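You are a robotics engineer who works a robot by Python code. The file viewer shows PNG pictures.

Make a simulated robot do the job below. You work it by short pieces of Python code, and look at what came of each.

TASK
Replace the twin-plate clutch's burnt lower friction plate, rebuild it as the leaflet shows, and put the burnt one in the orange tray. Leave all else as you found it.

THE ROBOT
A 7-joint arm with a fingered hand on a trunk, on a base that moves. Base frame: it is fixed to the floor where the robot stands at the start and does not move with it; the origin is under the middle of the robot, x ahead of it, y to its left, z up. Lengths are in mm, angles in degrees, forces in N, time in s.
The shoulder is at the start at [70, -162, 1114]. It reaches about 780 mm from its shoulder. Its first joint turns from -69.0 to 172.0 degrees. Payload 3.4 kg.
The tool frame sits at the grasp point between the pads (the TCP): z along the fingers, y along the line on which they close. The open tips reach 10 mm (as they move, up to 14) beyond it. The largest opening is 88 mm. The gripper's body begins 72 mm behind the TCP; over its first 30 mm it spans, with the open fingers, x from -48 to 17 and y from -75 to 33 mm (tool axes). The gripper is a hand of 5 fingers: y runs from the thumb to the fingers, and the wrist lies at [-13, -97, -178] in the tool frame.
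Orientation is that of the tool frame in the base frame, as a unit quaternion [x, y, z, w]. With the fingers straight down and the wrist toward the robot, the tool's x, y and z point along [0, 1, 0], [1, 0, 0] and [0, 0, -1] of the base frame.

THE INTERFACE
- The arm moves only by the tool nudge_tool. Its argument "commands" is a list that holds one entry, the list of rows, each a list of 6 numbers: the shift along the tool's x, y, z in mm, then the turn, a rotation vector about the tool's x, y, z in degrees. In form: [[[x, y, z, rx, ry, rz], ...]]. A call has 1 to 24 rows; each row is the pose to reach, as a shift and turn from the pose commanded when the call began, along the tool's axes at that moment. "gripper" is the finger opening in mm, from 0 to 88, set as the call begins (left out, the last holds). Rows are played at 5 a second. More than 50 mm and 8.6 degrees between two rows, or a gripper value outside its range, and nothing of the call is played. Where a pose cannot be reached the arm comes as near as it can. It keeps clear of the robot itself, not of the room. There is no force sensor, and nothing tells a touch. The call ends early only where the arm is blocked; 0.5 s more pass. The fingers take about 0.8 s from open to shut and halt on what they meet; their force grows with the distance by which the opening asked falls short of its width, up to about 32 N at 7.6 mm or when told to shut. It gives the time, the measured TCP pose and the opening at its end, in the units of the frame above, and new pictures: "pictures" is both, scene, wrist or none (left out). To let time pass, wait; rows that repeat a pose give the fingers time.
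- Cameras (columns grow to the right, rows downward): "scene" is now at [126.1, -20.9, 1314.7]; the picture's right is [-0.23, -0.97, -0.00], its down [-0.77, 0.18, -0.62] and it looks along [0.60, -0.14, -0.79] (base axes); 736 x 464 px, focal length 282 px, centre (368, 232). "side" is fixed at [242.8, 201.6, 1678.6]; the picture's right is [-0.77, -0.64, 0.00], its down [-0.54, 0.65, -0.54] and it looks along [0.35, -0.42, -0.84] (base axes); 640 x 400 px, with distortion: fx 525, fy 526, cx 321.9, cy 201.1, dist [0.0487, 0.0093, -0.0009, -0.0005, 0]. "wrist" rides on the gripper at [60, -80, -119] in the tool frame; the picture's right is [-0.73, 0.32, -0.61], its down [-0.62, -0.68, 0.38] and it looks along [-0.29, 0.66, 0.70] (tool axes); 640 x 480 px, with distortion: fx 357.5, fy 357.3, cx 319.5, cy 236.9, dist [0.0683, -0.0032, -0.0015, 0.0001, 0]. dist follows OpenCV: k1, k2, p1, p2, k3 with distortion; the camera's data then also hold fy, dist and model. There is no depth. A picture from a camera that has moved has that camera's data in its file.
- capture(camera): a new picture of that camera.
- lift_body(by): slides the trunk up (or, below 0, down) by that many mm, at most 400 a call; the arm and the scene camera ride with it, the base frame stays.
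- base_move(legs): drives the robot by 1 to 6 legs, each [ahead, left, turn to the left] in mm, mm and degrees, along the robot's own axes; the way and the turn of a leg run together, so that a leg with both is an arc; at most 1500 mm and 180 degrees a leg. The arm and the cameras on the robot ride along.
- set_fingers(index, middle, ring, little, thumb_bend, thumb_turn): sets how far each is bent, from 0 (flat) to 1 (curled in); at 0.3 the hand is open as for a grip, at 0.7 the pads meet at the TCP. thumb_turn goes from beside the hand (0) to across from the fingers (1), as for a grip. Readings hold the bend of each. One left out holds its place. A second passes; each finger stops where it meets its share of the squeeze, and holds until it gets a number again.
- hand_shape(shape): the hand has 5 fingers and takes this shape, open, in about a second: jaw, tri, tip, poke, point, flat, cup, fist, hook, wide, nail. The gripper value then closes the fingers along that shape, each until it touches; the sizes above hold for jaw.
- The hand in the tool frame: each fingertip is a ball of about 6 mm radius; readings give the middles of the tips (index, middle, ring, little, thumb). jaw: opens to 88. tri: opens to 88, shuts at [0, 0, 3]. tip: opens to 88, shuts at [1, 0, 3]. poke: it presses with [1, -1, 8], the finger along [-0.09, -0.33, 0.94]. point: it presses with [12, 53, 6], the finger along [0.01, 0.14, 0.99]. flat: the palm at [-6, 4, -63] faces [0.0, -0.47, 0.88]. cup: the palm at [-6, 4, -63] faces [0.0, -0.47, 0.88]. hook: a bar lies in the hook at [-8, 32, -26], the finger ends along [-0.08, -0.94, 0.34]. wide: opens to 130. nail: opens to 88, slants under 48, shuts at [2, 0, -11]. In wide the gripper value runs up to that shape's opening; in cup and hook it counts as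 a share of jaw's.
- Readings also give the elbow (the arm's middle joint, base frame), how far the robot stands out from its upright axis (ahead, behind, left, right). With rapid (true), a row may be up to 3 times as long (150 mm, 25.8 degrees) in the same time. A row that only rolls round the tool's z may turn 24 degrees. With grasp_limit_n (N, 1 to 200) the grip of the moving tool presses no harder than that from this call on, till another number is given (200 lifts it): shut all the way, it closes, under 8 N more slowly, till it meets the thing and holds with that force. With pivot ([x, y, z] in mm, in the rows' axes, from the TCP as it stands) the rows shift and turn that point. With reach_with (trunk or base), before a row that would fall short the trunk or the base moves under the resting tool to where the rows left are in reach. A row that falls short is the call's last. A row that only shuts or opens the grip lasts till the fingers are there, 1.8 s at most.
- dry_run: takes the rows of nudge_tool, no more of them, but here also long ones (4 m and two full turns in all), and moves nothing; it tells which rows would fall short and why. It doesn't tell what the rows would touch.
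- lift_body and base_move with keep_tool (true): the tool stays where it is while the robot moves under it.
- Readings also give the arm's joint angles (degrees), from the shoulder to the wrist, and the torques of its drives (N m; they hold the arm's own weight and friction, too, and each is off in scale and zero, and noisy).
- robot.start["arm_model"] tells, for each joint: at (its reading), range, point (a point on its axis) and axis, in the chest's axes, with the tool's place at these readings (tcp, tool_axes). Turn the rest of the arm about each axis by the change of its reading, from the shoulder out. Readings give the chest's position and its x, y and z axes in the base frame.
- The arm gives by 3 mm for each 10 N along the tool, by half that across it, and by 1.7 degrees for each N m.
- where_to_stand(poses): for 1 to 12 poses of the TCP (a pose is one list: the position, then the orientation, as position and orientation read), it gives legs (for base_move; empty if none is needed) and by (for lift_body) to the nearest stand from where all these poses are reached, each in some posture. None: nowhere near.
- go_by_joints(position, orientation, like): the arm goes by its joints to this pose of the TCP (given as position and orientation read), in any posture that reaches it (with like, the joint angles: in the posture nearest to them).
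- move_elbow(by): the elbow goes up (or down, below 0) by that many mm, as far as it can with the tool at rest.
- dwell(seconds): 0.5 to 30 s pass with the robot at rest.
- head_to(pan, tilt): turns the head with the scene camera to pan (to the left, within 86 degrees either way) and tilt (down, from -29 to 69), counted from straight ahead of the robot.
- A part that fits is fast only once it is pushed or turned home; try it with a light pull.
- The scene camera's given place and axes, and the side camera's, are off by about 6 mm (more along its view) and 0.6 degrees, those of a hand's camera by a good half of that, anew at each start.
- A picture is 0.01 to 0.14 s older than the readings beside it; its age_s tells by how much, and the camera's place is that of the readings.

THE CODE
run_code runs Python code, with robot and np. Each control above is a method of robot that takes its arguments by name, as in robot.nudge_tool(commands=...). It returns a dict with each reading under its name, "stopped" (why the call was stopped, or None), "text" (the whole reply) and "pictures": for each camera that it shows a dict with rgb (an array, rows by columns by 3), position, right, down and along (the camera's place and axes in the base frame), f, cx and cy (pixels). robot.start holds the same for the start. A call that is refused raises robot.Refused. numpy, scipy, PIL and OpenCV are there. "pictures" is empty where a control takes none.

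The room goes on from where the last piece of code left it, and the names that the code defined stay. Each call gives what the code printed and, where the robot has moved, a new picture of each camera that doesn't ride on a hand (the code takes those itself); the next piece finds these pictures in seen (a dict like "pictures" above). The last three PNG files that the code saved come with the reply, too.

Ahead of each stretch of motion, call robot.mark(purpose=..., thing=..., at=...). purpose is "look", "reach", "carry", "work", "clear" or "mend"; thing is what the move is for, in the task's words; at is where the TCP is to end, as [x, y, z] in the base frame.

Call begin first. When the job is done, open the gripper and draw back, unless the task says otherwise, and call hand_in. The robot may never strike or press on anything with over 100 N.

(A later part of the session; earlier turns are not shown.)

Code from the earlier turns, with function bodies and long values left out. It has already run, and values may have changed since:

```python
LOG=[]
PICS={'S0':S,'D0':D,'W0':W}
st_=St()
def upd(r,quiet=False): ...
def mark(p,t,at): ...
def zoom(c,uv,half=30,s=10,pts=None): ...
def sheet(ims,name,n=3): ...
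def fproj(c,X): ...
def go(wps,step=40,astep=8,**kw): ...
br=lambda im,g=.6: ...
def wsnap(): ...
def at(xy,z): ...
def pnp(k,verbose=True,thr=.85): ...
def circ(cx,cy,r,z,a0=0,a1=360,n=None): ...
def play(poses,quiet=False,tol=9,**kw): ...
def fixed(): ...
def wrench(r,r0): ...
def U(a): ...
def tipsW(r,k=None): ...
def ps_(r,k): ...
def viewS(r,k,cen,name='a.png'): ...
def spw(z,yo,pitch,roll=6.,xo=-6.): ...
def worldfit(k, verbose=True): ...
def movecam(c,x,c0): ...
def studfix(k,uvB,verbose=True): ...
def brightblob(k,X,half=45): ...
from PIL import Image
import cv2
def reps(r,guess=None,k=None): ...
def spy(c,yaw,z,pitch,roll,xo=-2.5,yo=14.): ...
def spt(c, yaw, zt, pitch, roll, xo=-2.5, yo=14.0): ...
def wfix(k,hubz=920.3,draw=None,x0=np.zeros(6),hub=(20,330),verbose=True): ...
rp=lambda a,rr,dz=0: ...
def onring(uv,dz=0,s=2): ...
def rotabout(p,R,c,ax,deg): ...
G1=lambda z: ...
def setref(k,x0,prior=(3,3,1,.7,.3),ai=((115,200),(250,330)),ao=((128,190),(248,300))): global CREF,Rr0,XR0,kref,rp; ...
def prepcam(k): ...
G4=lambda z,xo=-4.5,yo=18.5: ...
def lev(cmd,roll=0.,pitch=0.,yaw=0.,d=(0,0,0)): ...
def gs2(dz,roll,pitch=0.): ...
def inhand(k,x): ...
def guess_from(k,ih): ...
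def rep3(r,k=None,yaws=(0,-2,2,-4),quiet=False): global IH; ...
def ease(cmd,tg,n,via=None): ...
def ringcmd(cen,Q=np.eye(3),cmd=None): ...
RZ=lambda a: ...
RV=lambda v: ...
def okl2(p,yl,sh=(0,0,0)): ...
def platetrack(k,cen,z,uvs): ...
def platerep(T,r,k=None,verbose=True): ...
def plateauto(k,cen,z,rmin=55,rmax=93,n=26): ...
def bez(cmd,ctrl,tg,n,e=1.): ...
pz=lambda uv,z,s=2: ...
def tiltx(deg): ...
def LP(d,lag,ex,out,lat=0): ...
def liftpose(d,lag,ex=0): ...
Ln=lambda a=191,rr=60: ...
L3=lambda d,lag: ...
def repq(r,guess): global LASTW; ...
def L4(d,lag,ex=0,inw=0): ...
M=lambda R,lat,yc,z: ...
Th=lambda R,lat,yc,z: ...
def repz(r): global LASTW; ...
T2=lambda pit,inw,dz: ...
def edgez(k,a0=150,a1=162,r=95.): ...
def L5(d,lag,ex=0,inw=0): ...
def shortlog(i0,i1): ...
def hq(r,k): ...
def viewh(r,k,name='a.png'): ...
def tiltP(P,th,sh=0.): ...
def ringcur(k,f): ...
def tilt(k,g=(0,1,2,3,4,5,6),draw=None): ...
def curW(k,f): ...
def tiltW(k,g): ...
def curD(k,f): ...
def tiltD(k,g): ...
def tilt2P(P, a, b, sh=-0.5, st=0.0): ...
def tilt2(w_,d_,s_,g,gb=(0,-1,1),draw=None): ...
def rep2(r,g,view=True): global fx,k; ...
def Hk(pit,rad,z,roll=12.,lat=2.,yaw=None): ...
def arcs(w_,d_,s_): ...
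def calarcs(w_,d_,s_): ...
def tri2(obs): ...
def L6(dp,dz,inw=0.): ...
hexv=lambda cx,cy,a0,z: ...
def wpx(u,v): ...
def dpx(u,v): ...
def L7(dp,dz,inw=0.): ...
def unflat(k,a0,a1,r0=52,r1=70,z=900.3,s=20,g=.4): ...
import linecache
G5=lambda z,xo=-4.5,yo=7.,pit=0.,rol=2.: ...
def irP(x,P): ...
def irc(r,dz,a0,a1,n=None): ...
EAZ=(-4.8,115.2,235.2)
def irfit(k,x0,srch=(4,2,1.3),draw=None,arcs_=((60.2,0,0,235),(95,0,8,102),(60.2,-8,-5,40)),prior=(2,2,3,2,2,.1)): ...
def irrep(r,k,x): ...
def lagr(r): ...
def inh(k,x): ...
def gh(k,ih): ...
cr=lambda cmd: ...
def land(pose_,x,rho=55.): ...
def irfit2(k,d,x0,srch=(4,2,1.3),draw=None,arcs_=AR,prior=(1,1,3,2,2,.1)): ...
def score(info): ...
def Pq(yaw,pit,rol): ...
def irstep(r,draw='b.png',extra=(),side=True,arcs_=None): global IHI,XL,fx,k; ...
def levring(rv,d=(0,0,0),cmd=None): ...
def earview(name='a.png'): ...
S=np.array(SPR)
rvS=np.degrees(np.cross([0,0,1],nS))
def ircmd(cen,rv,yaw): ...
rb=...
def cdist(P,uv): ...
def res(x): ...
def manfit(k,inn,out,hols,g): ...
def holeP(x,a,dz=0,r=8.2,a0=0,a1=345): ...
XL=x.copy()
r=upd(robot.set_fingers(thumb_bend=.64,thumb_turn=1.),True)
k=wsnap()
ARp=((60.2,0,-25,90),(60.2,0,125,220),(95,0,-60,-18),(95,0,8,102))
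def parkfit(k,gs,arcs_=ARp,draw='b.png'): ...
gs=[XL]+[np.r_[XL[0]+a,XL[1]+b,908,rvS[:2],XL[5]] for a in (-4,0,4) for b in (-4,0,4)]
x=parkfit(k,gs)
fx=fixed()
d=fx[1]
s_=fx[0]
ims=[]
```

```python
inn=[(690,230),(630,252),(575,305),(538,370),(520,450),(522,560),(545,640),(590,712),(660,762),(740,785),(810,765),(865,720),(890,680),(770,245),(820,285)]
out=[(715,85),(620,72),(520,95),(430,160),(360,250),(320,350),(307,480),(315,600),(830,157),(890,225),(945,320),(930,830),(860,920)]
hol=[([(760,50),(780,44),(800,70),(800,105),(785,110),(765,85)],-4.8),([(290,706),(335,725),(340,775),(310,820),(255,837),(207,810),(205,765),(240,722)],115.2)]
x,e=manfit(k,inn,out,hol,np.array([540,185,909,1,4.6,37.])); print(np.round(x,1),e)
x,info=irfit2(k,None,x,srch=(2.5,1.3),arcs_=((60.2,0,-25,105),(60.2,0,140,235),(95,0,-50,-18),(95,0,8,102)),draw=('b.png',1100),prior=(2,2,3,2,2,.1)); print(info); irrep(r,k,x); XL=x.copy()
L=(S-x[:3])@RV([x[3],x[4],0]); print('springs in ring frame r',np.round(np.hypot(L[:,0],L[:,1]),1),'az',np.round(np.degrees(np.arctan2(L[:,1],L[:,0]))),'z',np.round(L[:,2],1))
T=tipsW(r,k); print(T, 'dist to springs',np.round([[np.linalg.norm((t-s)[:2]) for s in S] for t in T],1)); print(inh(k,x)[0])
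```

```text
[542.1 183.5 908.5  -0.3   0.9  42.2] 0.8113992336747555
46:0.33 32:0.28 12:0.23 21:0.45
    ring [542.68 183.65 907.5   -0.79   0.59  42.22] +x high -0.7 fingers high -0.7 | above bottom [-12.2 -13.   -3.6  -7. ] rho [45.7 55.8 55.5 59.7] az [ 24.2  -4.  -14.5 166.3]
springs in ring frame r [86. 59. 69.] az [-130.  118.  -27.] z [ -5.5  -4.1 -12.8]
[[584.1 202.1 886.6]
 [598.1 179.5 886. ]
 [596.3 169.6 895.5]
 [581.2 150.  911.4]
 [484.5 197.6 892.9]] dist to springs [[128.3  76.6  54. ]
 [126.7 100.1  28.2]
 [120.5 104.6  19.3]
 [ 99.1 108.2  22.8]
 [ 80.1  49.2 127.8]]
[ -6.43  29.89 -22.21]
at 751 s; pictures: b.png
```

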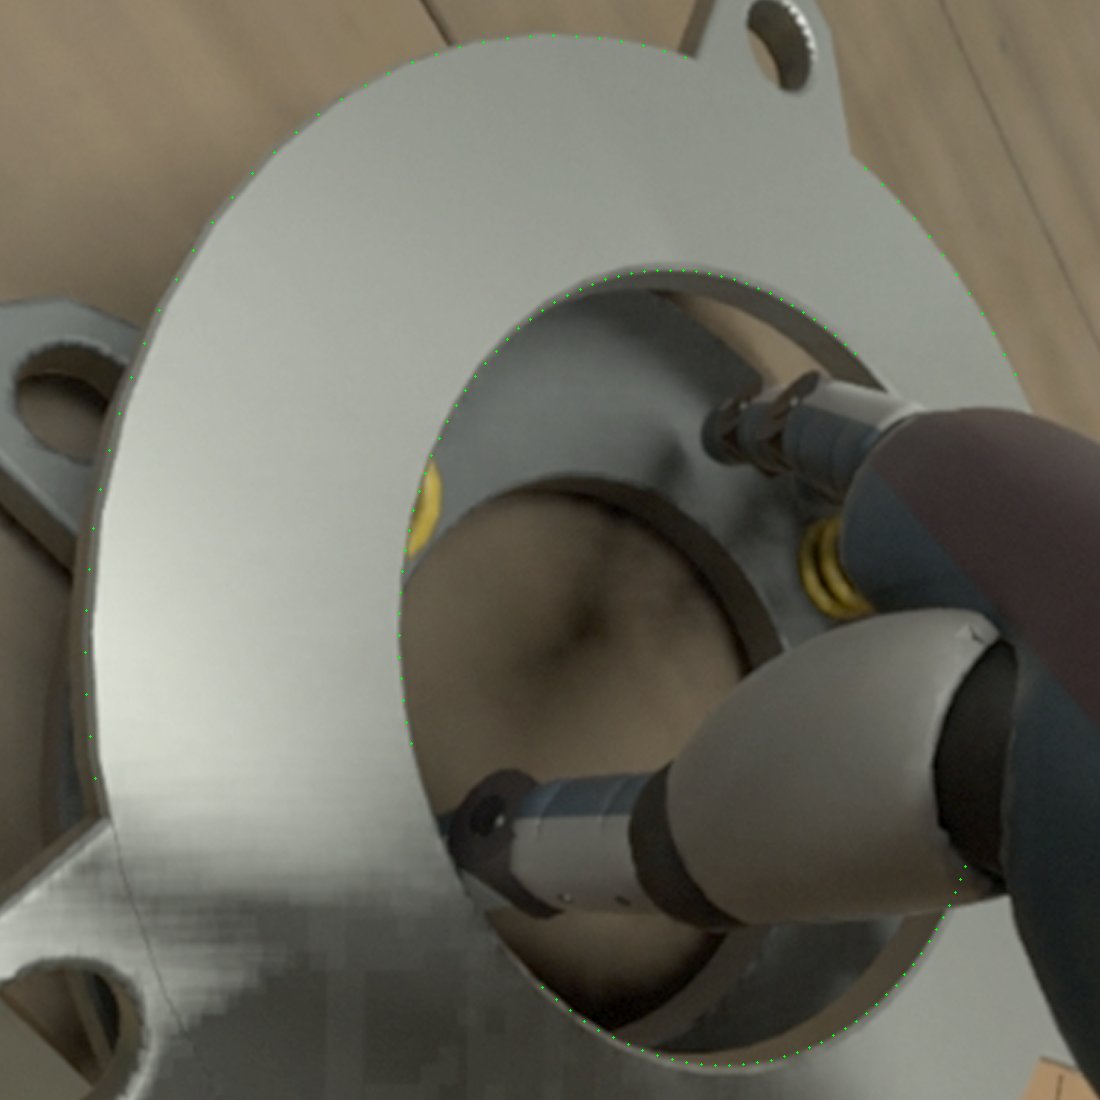

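```python
rc=robot.capture(camera='wrist'); print(rc['text'][:900]); print(LOG[-2]['bend'],LOG[-1]['bend']); print(r['text'][:600])
for i in range(318,338):
    L=LOG[i]; print(i,round(L['time'],1),L['shape'],L['fingertips'][4],L['fingertips'][1],L['bend'])
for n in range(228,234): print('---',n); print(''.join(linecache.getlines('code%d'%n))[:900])
```

```text
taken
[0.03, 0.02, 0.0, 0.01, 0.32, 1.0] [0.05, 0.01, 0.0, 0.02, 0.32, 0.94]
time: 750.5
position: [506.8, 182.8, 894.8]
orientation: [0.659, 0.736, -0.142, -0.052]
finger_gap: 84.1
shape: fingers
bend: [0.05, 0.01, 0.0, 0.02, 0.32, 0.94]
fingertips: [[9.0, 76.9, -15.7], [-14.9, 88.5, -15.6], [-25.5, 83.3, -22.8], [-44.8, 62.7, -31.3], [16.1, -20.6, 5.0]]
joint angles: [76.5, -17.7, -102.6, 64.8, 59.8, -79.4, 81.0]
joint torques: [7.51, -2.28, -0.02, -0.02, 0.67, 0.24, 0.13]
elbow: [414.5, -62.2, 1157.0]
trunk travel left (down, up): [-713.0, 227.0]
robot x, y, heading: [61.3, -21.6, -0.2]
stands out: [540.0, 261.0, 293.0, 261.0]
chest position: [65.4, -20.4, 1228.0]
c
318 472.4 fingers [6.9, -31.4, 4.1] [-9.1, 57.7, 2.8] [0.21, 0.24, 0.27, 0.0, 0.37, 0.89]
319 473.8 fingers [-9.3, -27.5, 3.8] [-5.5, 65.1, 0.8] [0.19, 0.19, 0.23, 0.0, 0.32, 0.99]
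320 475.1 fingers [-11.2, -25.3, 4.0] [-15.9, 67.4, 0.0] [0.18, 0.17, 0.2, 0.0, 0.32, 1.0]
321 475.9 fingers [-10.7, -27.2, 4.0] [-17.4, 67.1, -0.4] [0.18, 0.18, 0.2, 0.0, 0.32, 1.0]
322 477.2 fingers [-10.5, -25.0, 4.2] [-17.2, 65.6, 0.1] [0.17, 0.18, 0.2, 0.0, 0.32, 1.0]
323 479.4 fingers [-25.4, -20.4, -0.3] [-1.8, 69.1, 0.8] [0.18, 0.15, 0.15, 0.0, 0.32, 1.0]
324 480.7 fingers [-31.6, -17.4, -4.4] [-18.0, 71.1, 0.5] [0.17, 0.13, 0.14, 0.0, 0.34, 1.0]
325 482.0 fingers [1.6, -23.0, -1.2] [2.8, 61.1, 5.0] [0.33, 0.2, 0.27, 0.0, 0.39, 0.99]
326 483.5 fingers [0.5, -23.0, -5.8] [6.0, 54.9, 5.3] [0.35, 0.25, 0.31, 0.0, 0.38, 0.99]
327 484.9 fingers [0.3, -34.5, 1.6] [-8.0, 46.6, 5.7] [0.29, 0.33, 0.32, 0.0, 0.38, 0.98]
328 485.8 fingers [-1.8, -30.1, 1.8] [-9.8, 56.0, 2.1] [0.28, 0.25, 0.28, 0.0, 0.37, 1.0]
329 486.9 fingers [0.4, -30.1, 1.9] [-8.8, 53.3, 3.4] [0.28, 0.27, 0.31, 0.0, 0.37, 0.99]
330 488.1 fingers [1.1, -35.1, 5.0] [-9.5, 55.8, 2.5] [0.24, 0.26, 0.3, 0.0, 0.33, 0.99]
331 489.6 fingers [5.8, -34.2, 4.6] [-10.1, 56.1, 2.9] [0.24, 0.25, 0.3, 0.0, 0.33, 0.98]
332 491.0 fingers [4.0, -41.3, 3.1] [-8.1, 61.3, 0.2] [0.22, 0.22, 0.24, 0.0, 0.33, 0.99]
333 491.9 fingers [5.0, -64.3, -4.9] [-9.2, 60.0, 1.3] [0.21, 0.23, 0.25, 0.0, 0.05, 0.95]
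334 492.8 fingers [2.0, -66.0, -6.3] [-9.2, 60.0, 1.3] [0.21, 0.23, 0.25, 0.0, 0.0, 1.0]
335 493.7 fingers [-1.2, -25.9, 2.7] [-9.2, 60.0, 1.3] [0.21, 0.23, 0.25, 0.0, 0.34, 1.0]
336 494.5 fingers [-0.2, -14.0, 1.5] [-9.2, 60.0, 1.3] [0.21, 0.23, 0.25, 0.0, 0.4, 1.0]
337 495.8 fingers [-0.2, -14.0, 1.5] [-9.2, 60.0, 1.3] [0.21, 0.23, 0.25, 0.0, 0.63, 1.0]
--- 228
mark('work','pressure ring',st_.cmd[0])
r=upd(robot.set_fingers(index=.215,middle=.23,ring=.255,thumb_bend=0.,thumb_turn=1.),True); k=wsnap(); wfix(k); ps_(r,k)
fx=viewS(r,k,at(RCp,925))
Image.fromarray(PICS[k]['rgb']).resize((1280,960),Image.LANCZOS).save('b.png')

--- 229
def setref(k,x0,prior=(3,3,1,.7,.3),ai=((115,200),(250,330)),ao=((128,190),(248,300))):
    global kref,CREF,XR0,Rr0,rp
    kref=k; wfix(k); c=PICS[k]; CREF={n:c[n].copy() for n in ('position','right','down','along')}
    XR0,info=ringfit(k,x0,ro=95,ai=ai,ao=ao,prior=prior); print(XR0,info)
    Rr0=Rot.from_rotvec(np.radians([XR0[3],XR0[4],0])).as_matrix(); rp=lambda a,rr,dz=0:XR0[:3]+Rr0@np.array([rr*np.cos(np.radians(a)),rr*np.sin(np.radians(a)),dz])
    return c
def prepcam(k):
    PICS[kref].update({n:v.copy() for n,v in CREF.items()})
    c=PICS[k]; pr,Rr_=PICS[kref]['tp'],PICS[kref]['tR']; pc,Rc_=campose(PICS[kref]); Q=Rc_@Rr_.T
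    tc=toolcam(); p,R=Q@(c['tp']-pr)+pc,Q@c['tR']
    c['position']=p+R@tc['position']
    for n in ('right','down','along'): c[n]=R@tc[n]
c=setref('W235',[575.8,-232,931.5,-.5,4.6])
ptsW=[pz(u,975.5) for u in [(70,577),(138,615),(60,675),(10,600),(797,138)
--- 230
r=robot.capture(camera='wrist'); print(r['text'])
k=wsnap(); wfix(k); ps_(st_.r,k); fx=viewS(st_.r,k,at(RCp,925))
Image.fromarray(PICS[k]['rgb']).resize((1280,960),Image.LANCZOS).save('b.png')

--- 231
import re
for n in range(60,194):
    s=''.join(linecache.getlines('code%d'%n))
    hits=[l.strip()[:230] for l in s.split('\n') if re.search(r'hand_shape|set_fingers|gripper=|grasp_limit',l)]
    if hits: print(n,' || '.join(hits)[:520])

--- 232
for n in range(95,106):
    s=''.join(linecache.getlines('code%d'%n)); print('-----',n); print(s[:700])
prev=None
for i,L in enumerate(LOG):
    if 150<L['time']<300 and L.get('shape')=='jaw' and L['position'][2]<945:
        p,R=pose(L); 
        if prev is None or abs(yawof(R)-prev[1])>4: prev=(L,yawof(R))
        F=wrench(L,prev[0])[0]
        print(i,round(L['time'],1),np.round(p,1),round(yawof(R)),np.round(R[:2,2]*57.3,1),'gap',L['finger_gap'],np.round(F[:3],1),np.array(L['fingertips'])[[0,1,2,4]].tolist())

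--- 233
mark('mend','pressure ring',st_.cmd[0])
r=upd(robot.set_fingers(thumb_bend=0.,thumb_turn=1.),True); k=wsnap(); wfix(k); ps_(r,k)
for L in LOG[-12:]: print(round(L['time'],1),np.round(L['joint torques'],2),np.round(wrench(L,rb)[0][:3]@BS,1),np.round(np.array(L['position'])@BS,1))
at 751 s; pictures: none, as the robot has not moved
```

```python
r=upd(robot.set_fingers(thumb_bend=.68,thumb_turn=1.),True)
k=wsnap(); pnp(k); print(np.array(r['fingertips'])[[0,1,2,4]].tolist(),r['bend'],lagr(r),np.round(wrench(r,rb)[0][:3],1))
ARp=((60.2,0,-25,105),(60.2,0,140,235),(95,0,-50,-18),(95,0,8,102))
gs=[XL]+[np.r_[XL[0]+a,XL[1]+b,907,rvS[:2]*f,XL[5]] for a in (-6,0,6) for b in (-12,-6,0,6) for f in (.3,1)]
x=parkfit(k,gs,arcs_=ARp,draw='a.png'); irrep(r,k,x)
Image.fromarray(br(PICS[k]['rgb'],.8)).resize((1280,960),Image.LANCZOS).save('b.png')
```

```text
W390 n 5 med 0.25 sg [0.42 0.51 0.43] tcp [507.95 185.89 894.85] -cmd [0.28 3.46 4.61] rot [ 0.01 -1.49  0.79]
[[9.0, 76.9, -15.7], [-14.1, 90.0, -16.0], [-32.0, 81.2, -20.6], [10.8, -22.3, 5.4]] [0.05, 0.0, 0.0, 0.0, 0.23, 1.0] (array([-5.8,  0.5, -5.2]), array([-1.38, -0.19,  0.91])) [ -3.8  -1.8 -14.8]
26:0.47 34:0.12 12:0.21 37:0.15
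springs in ring frame r [83.8 60.1 69.2] z [ -5.3  -4.9 -12.2]
    ring [541.62 181.74 907.65  -0.21   1.01  42.22] +x high -0.1 fingers high -1.0 | above bottom [-11.2 -11.8  -3.3  -5.9] rho [48.8 58.8 56.3 58.8] az [ 27.8   1.2 -17.1 168.3]
at 752 s; pictures: scene, side, a.png, b.png
```

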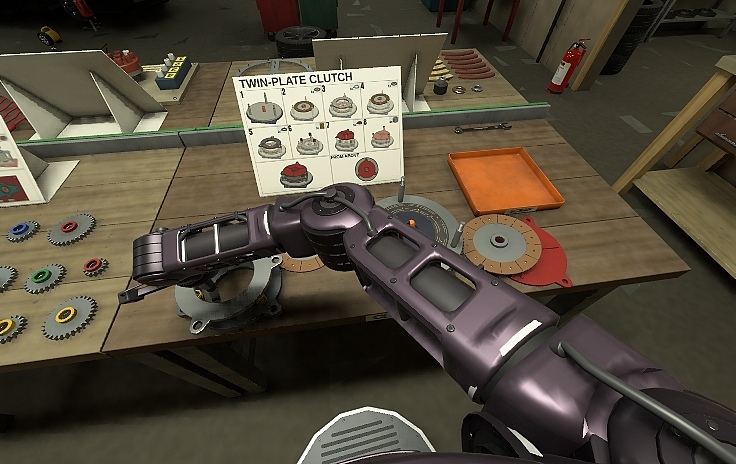

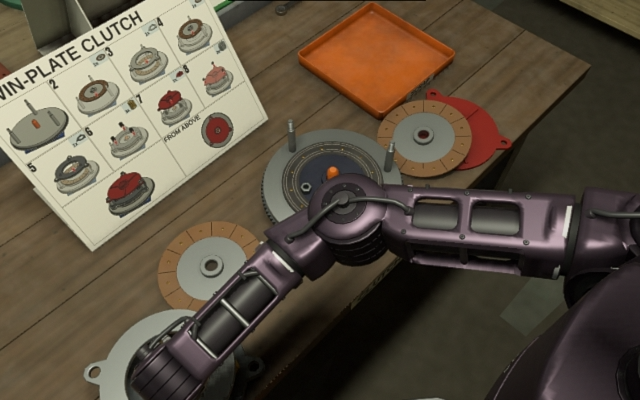

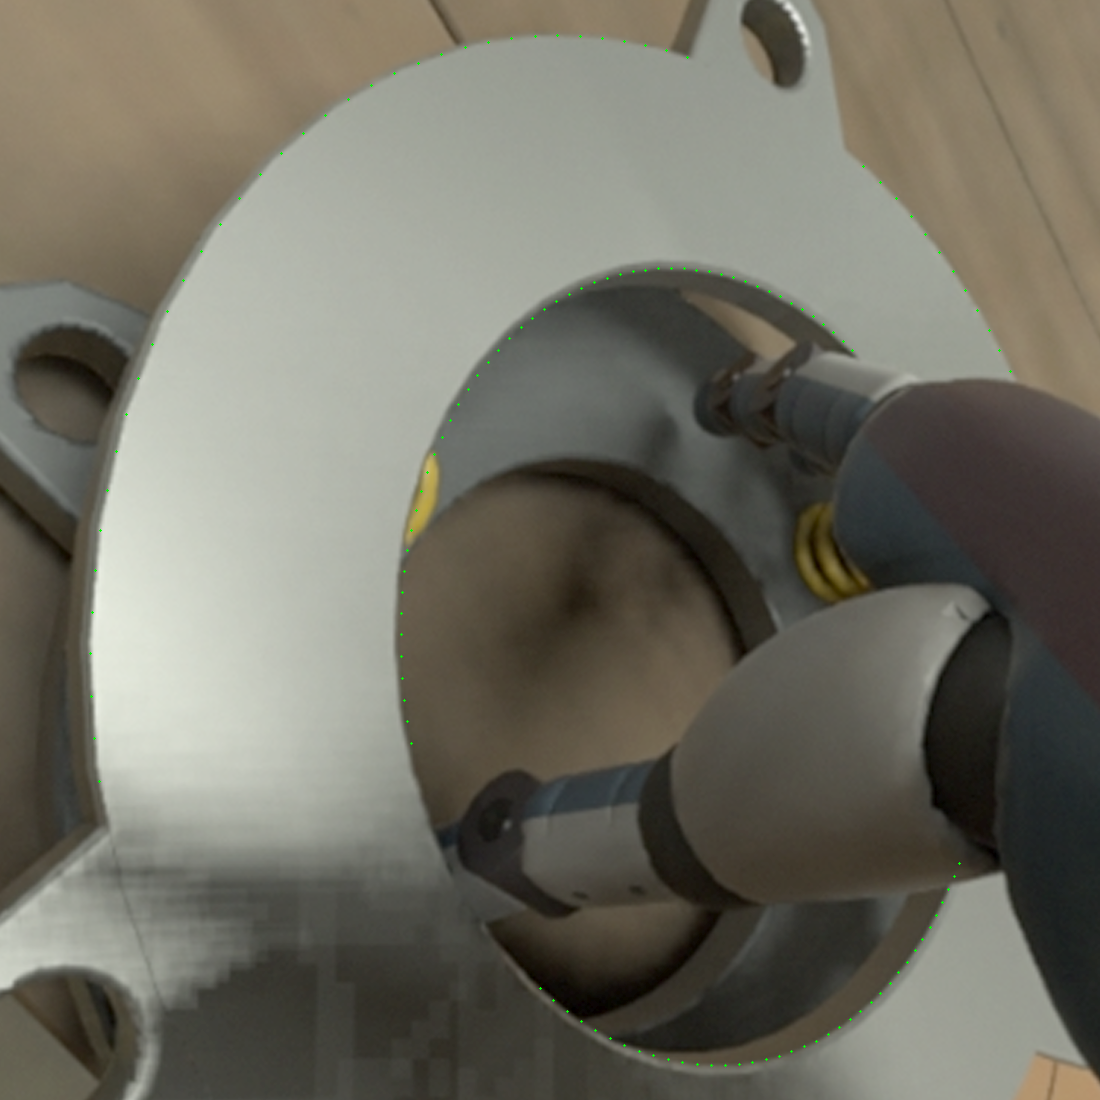

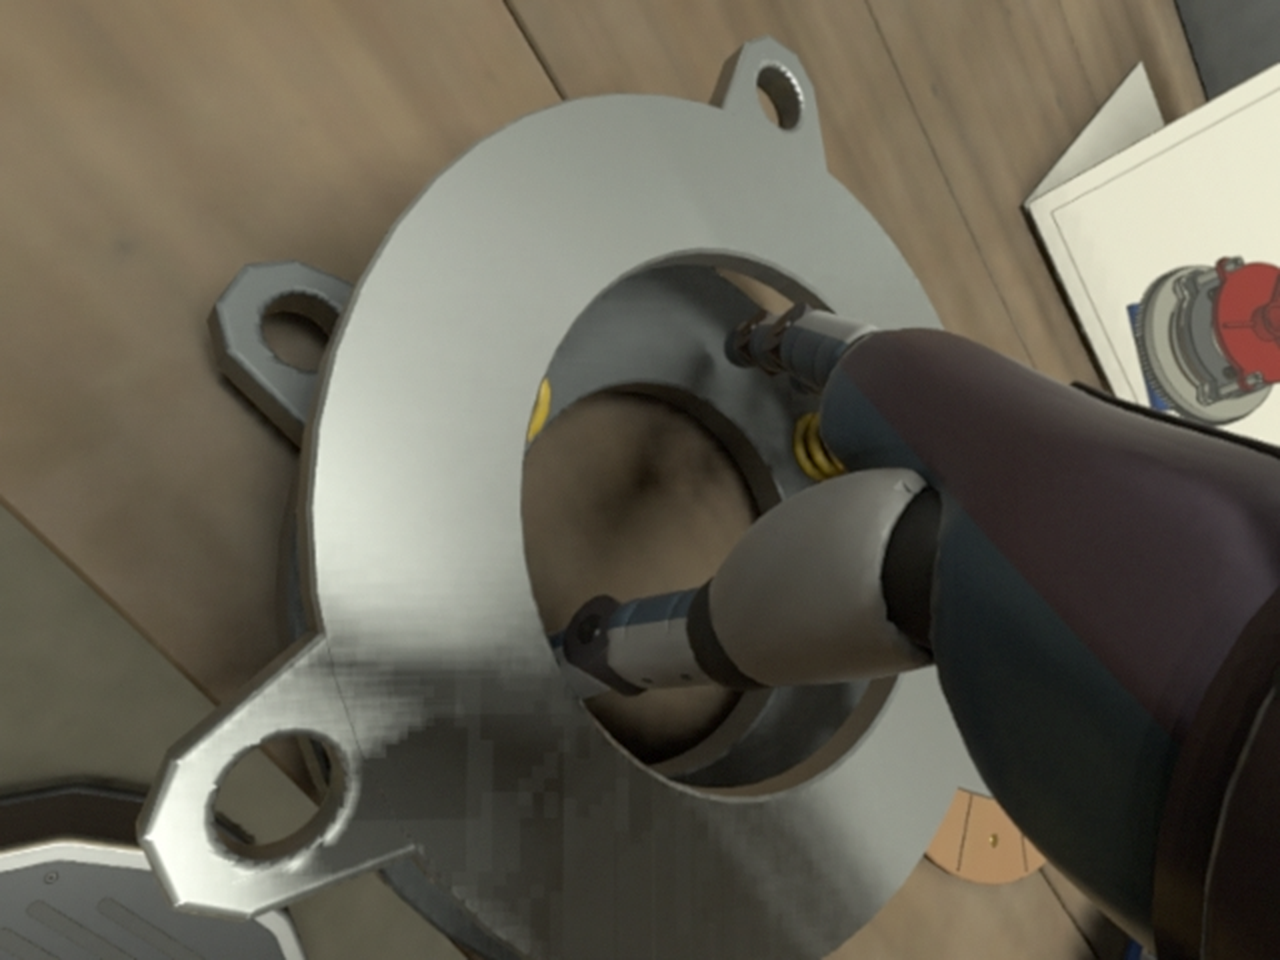

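```python
r=go([(st_.cmd[0]+[0,0,6.5],st_.cmd[1])],step=3.3,quiet=True,tol=16); print(np.array(r['fingertips'])[[0,1,2,4]].tolist(),r['bend'],lagr(r),np.round(wrench(r,rb)[0][:3],1))
r=upd(robot.set_fingers(thumb_bend=.68,thumb_turn=1.),True)
k=wsnap(); pnp(k); print(np.array(r['fingertips'])[[0,1,2,4]].tolist(),r['bend'],lagr(r),np.round(wrench(r,rb)[0][:3],1))
XL=x.copy(); gs=[XL]+[np.r_[XL[0]+a,XL[1]+b,908,rvS[:2]*f,XL[5]] for a in (-6,0,6) for b in (-12,-6,0,6) for f in (0,.8)]
x=parkfit(k,gs,arcs_=ARp,draw='a.png'); irrep(r,k,x)
```

```text
[[9.0, 76.9, -15.7], [-13.2, 89.5, -15.5], [-29.2, 83.9, -22.1], [4.6, -21.6, 6.0]] [0.05, 0.0, 0.0, 0.0, 0.32, 1.0] (array([-1.9,  2.5, -0.4]), array([0.5 , 0.44, 0.06])) [ 1.3  4.6 -7.2]
W391 n 4 med 0.51 sg [0.43 0.51 0.45] tcp [506.37 184.25 897.27] -cmd [-1.3   1.82  0.54] rot [0.31 0.46 0.07]
[[9.0, 76.9, -15.7], [-15.8, 88.0, -15.9], [-29.0, 78.6, -18.1], [11.6, -18.4, 4.8]] [0.05, 0.01, 0.03, 0.01, 0.32, 1.0] (array([-3.2,  1.2, -1.2]), array([0.53, 0.31, 0.33])) [ 1.1  4.9 -9.5]
50:0.39 33:0.32 12:0.28 31:0.34
springs in ring frame r [83.9 60.1 69.4] z [-5.4 -3.6 -6.1]
    ring [541.83 181.81 904.91  -0.17   4.05  42.22] +x high 0.2 fingers high -4.0 | above bottom [-6.4 -6.3 -0.6 -3.5] rho [46.7 55.8 51.5 56.3] az [ 25.6  -3.6 -19.3 168. ]
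at 755 s; pictures: scene, side, a.png
```

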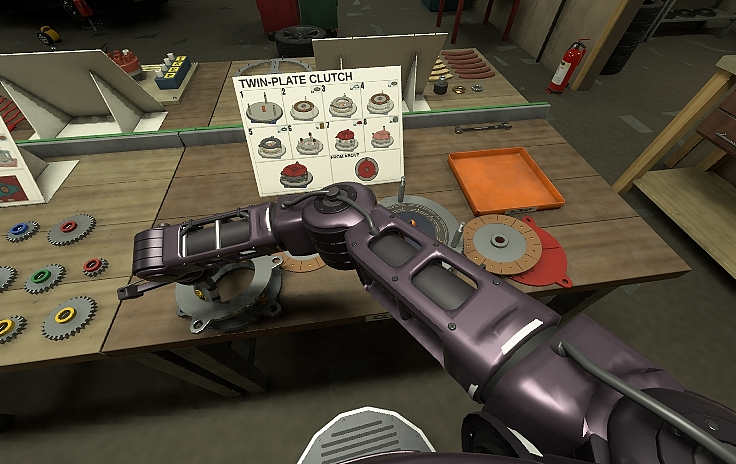

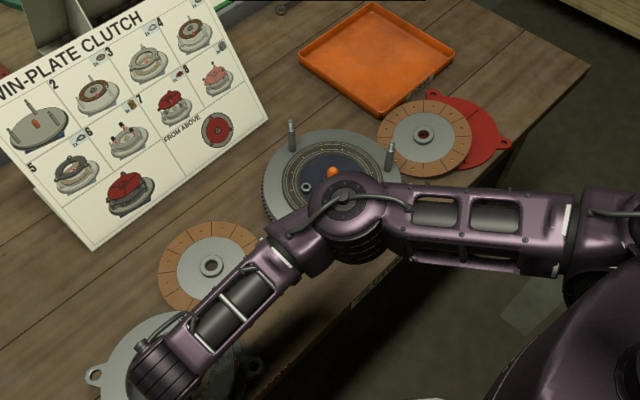

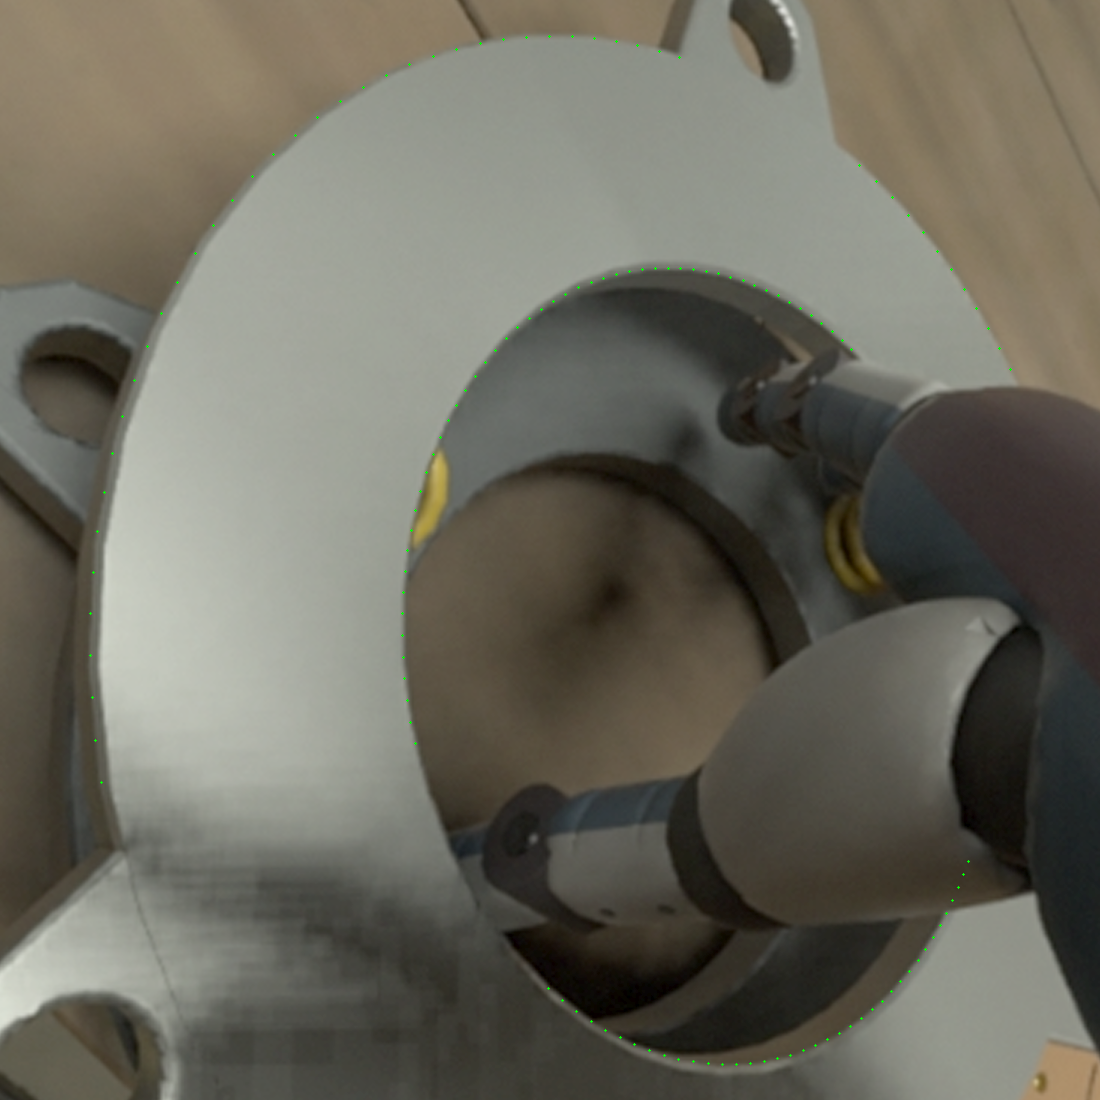

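```python
r=upd(robot.set_fingers(middle=.09,ring=.09),True)
k=wsnap(); pnp(k); print(np.array(r['fingertips'])[[0,1,2,4]].tolist(),r['bend'],lagr(r),np.round(wrench(r,rb)[0][:3],1))
XL=x.copy(); gs=[XL]+[np.r_[XL[0]+a,XL[1]+b,905,XL[3:]] for a in (-10,-5,0) for b in (-6,0,6)]
x=parkfit(k,gs,arcs_=ARp,draw='a.png'); irrep(r,k,x)
```

```text
W392 n 5 med 0.26 sg [0.41 0.5  0.39] tcp [507.28 182.51 895.79] -cmd [-0.38  0.08 -0.95] rot [ 0.17 -0.17 -0.12]
[[9.0, 76.9, -15.7], [-8.4, 82.7, -9.4], [-22.2, 73.4, -13.6], [4.9, -22.1, 3.9]] [0.05, 0.05, 0.08, 0.01, 0.05, 1.0] (array([-0.7, -0.2, -0.4]), array([ 0.01,  0.06, -0.11])) [-2.4  5.2 -8.6]
47:0.34 31:0.20 12:0.21 29:0.45
springs in ring frame r [83.3 59.1 71. ] z [-4.4 -2.7 -5.5]
    ring [540.21 182.22 904.22  -0.17   3.85  42.22] +x high 0.2 fingers high -3.8 | above bottom [ -6.4 -11.9  -4.2  -1.7] rho [48.  50.9 46.4 55.1] az [ 21.5   0.2 -17.3 177.1]
at 757 s; pictures: scene, side, a.png
```

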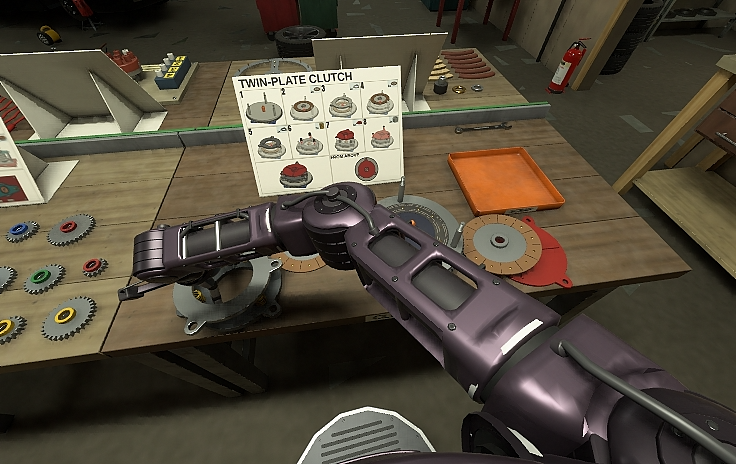

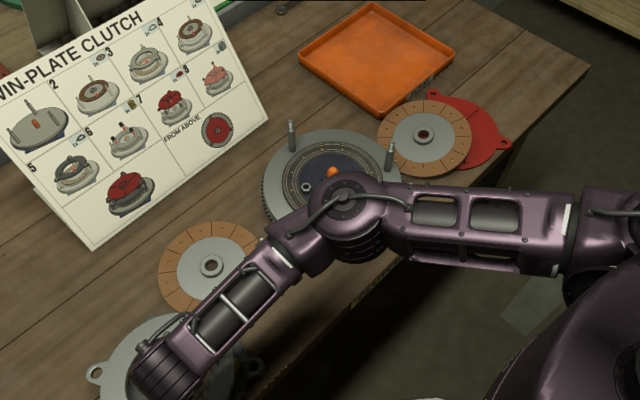

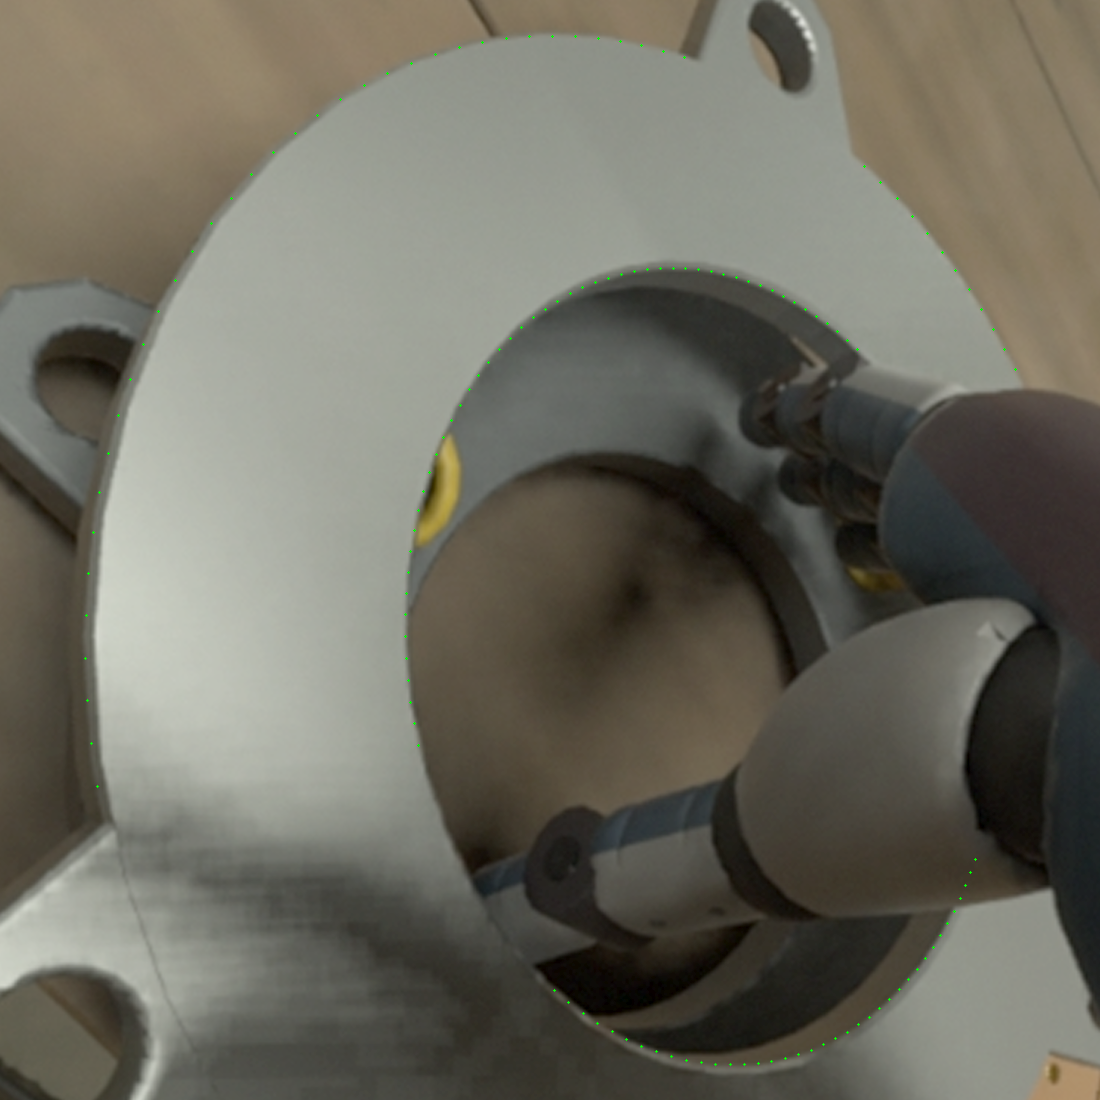

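```python
r=play([(st_.cmd[0]+3.5*U(-3),st_.cmd[1])],quiet=True,tol=16); print(np.array(r['fingertips'])[[0,1,2,4]].tolist(),r['bend'],lagr(r))
if r['fingertips'][4][1]>-24.5:
    r=upd(robot.set_fingers(index=.17,middle=.17,ring=.17,thumb_bend=.66,thumb_turn=1.),True)
k=wsnap(); pnp(k); print(np.array(r['fingertips'])[[0,1,2,4]].tolist(),r['bend'],lagr(r),np.round(wrench(r,rb)[0][:3],1))
XL=x.copy(); gs=[XL]+[np.r_[XL[0]+a,XL[1]+b,904.5,XL[3:]] for a in (-10,-5,0) for b in (-6,0,6)]
x=parkfit(k,gs,arcs_=ARp,draw='a.png'); irrep(r,k,x)
```

```text
[[9.0, 76.9, -15.7], [-8.4, 82.7, -9.4], [-22.2, 73.4, -13.6], [15.2, -26.9, 4.4]] [0.05, 0.05, 0.08, 0.01, 0.05, 1.0] (array([-2. ,  1.8, -1.2]), array([-0.06, -0.03, -0.09]))
W393 n 4 med 0.34 sg [0.42 0.5  0.4 ] tcp [510.42 183.01 896.05] -cmd [-0.74  0.77 -0.68] rot [ 0.14 -0.08 -0.21]
[[9.0, 76.9, -15.7], [-8.4, 82.7, -9.4], [-22.2, 73.4, -13.6], [15.2, -26.9, 4.4]] [0.05, 0.05, 0.08, 0.01, 0.05, 1.0] (array([-2. ,  1.8, -1.2]), array([-0.06, -0.03, -0.09])) [-1.1  1.6 -6.1]
46:0.29 25:0.14 11:0.18 26:0.43
springs in ring frame r [86.4 53.7 74.8] z [-5.5 -3.6 -5.9]
    ring [538.65 187.4  905.05  -0.2    4.16  42.22] +x high 0.2 fingers high -4.2 | above bottom [ -6.5 -12.1  -4.4  -2.7] rho [51.2 55.9 52.5 56.8] az [ 14.6  -4.9 -20.7 172. ]
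at 759 s; pictures: scene, side, a.png
```

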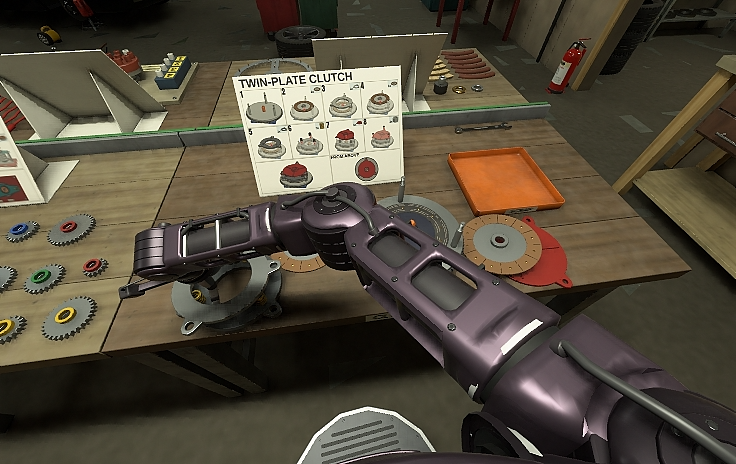

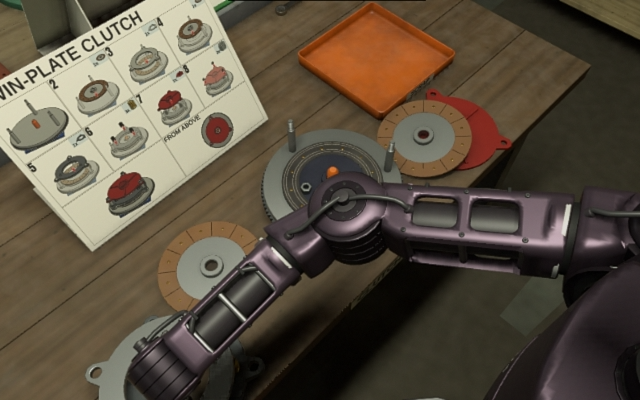

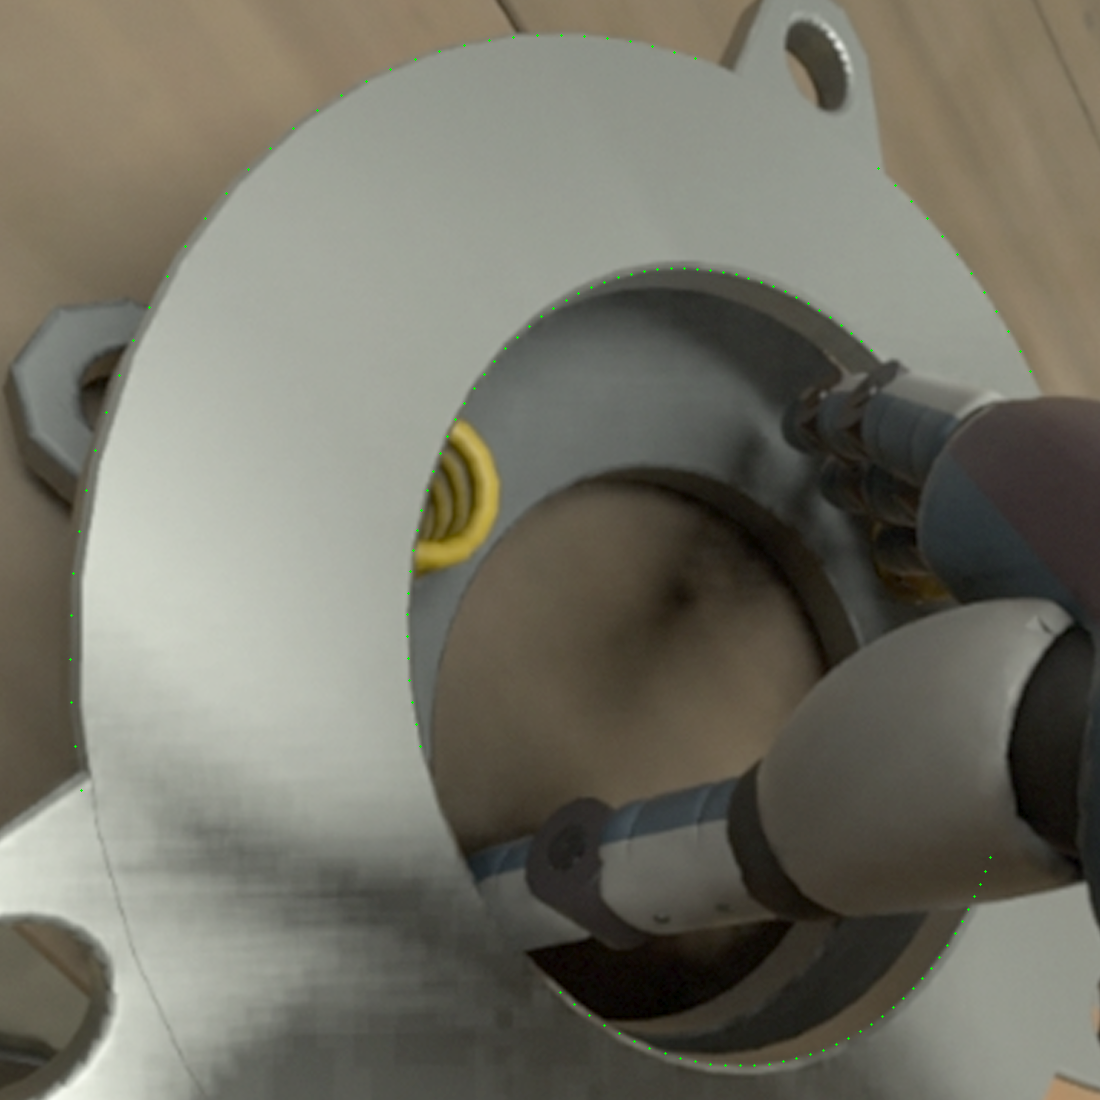

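```python
mark('mend','intermediate ring',st_.cmd[0])
r=upd(robot.hand_shape(shape='poke'),True)
k=wsnap(); pnp(k); print(np.array(r['fingertips']).tolist(),r['bend'],lagr(r),np.round(wrench(r,rb)[0][:3],1))
XL=x.copy(); gs=[XL]+[np.r_[XL[0]+a,XL[1]+b,904.5,XL[3:]] for a in (-10,-5,0) for b in (-6,0,6)]
x=parkfit(k,gs,arcs_=ARp,draw='a.png'); irrep(r,k,x)
Image.fromarray(br(PICS[k]['rgb'],.8)).resize((1280,960),Image.LANCZOS).save('b.png')
```

```text
W394 n 5 med 0.33 sg [0.42 0.5  0.4 ] tcp [510.4  182.22 897.8 ] -cmd [-0.77 -0.02  1.06] rot [ 0.25  0.03 -0.1 ]
[[0.9, 3.0, 3.1], [-7.7, -2.6, -36.0], [-21.8, -6.1, -41.8], [-30.8, -7.1, -47.1], [11.1, 1.1, -32.6]] [0.69, 0.9, 0.92, 0.92, 1.0, 0.91] (array([-1.5,  0.4, -2.9]), array([ 0.16,  0.23, -0.14])) [ -0.2   2.8 -10.7]
11:0.26 8:0.22 0 3:0.30
springs in ring frame r [91.3 49.7 76.3] z [-2.2 -3.2 -5.6]
    ring [539.75 192.48 904.17   0.94   3.04  42.22] +x high 1.2 fingers high -2.9 | above bottom [-3.6 36.4 44.6 29.8] rho [28.7 25.4 34.5 22. ] az [-160.3 -149.8 -130.6  165.6]
at 760 s; pictures: scene, side, a.png, b.png
```

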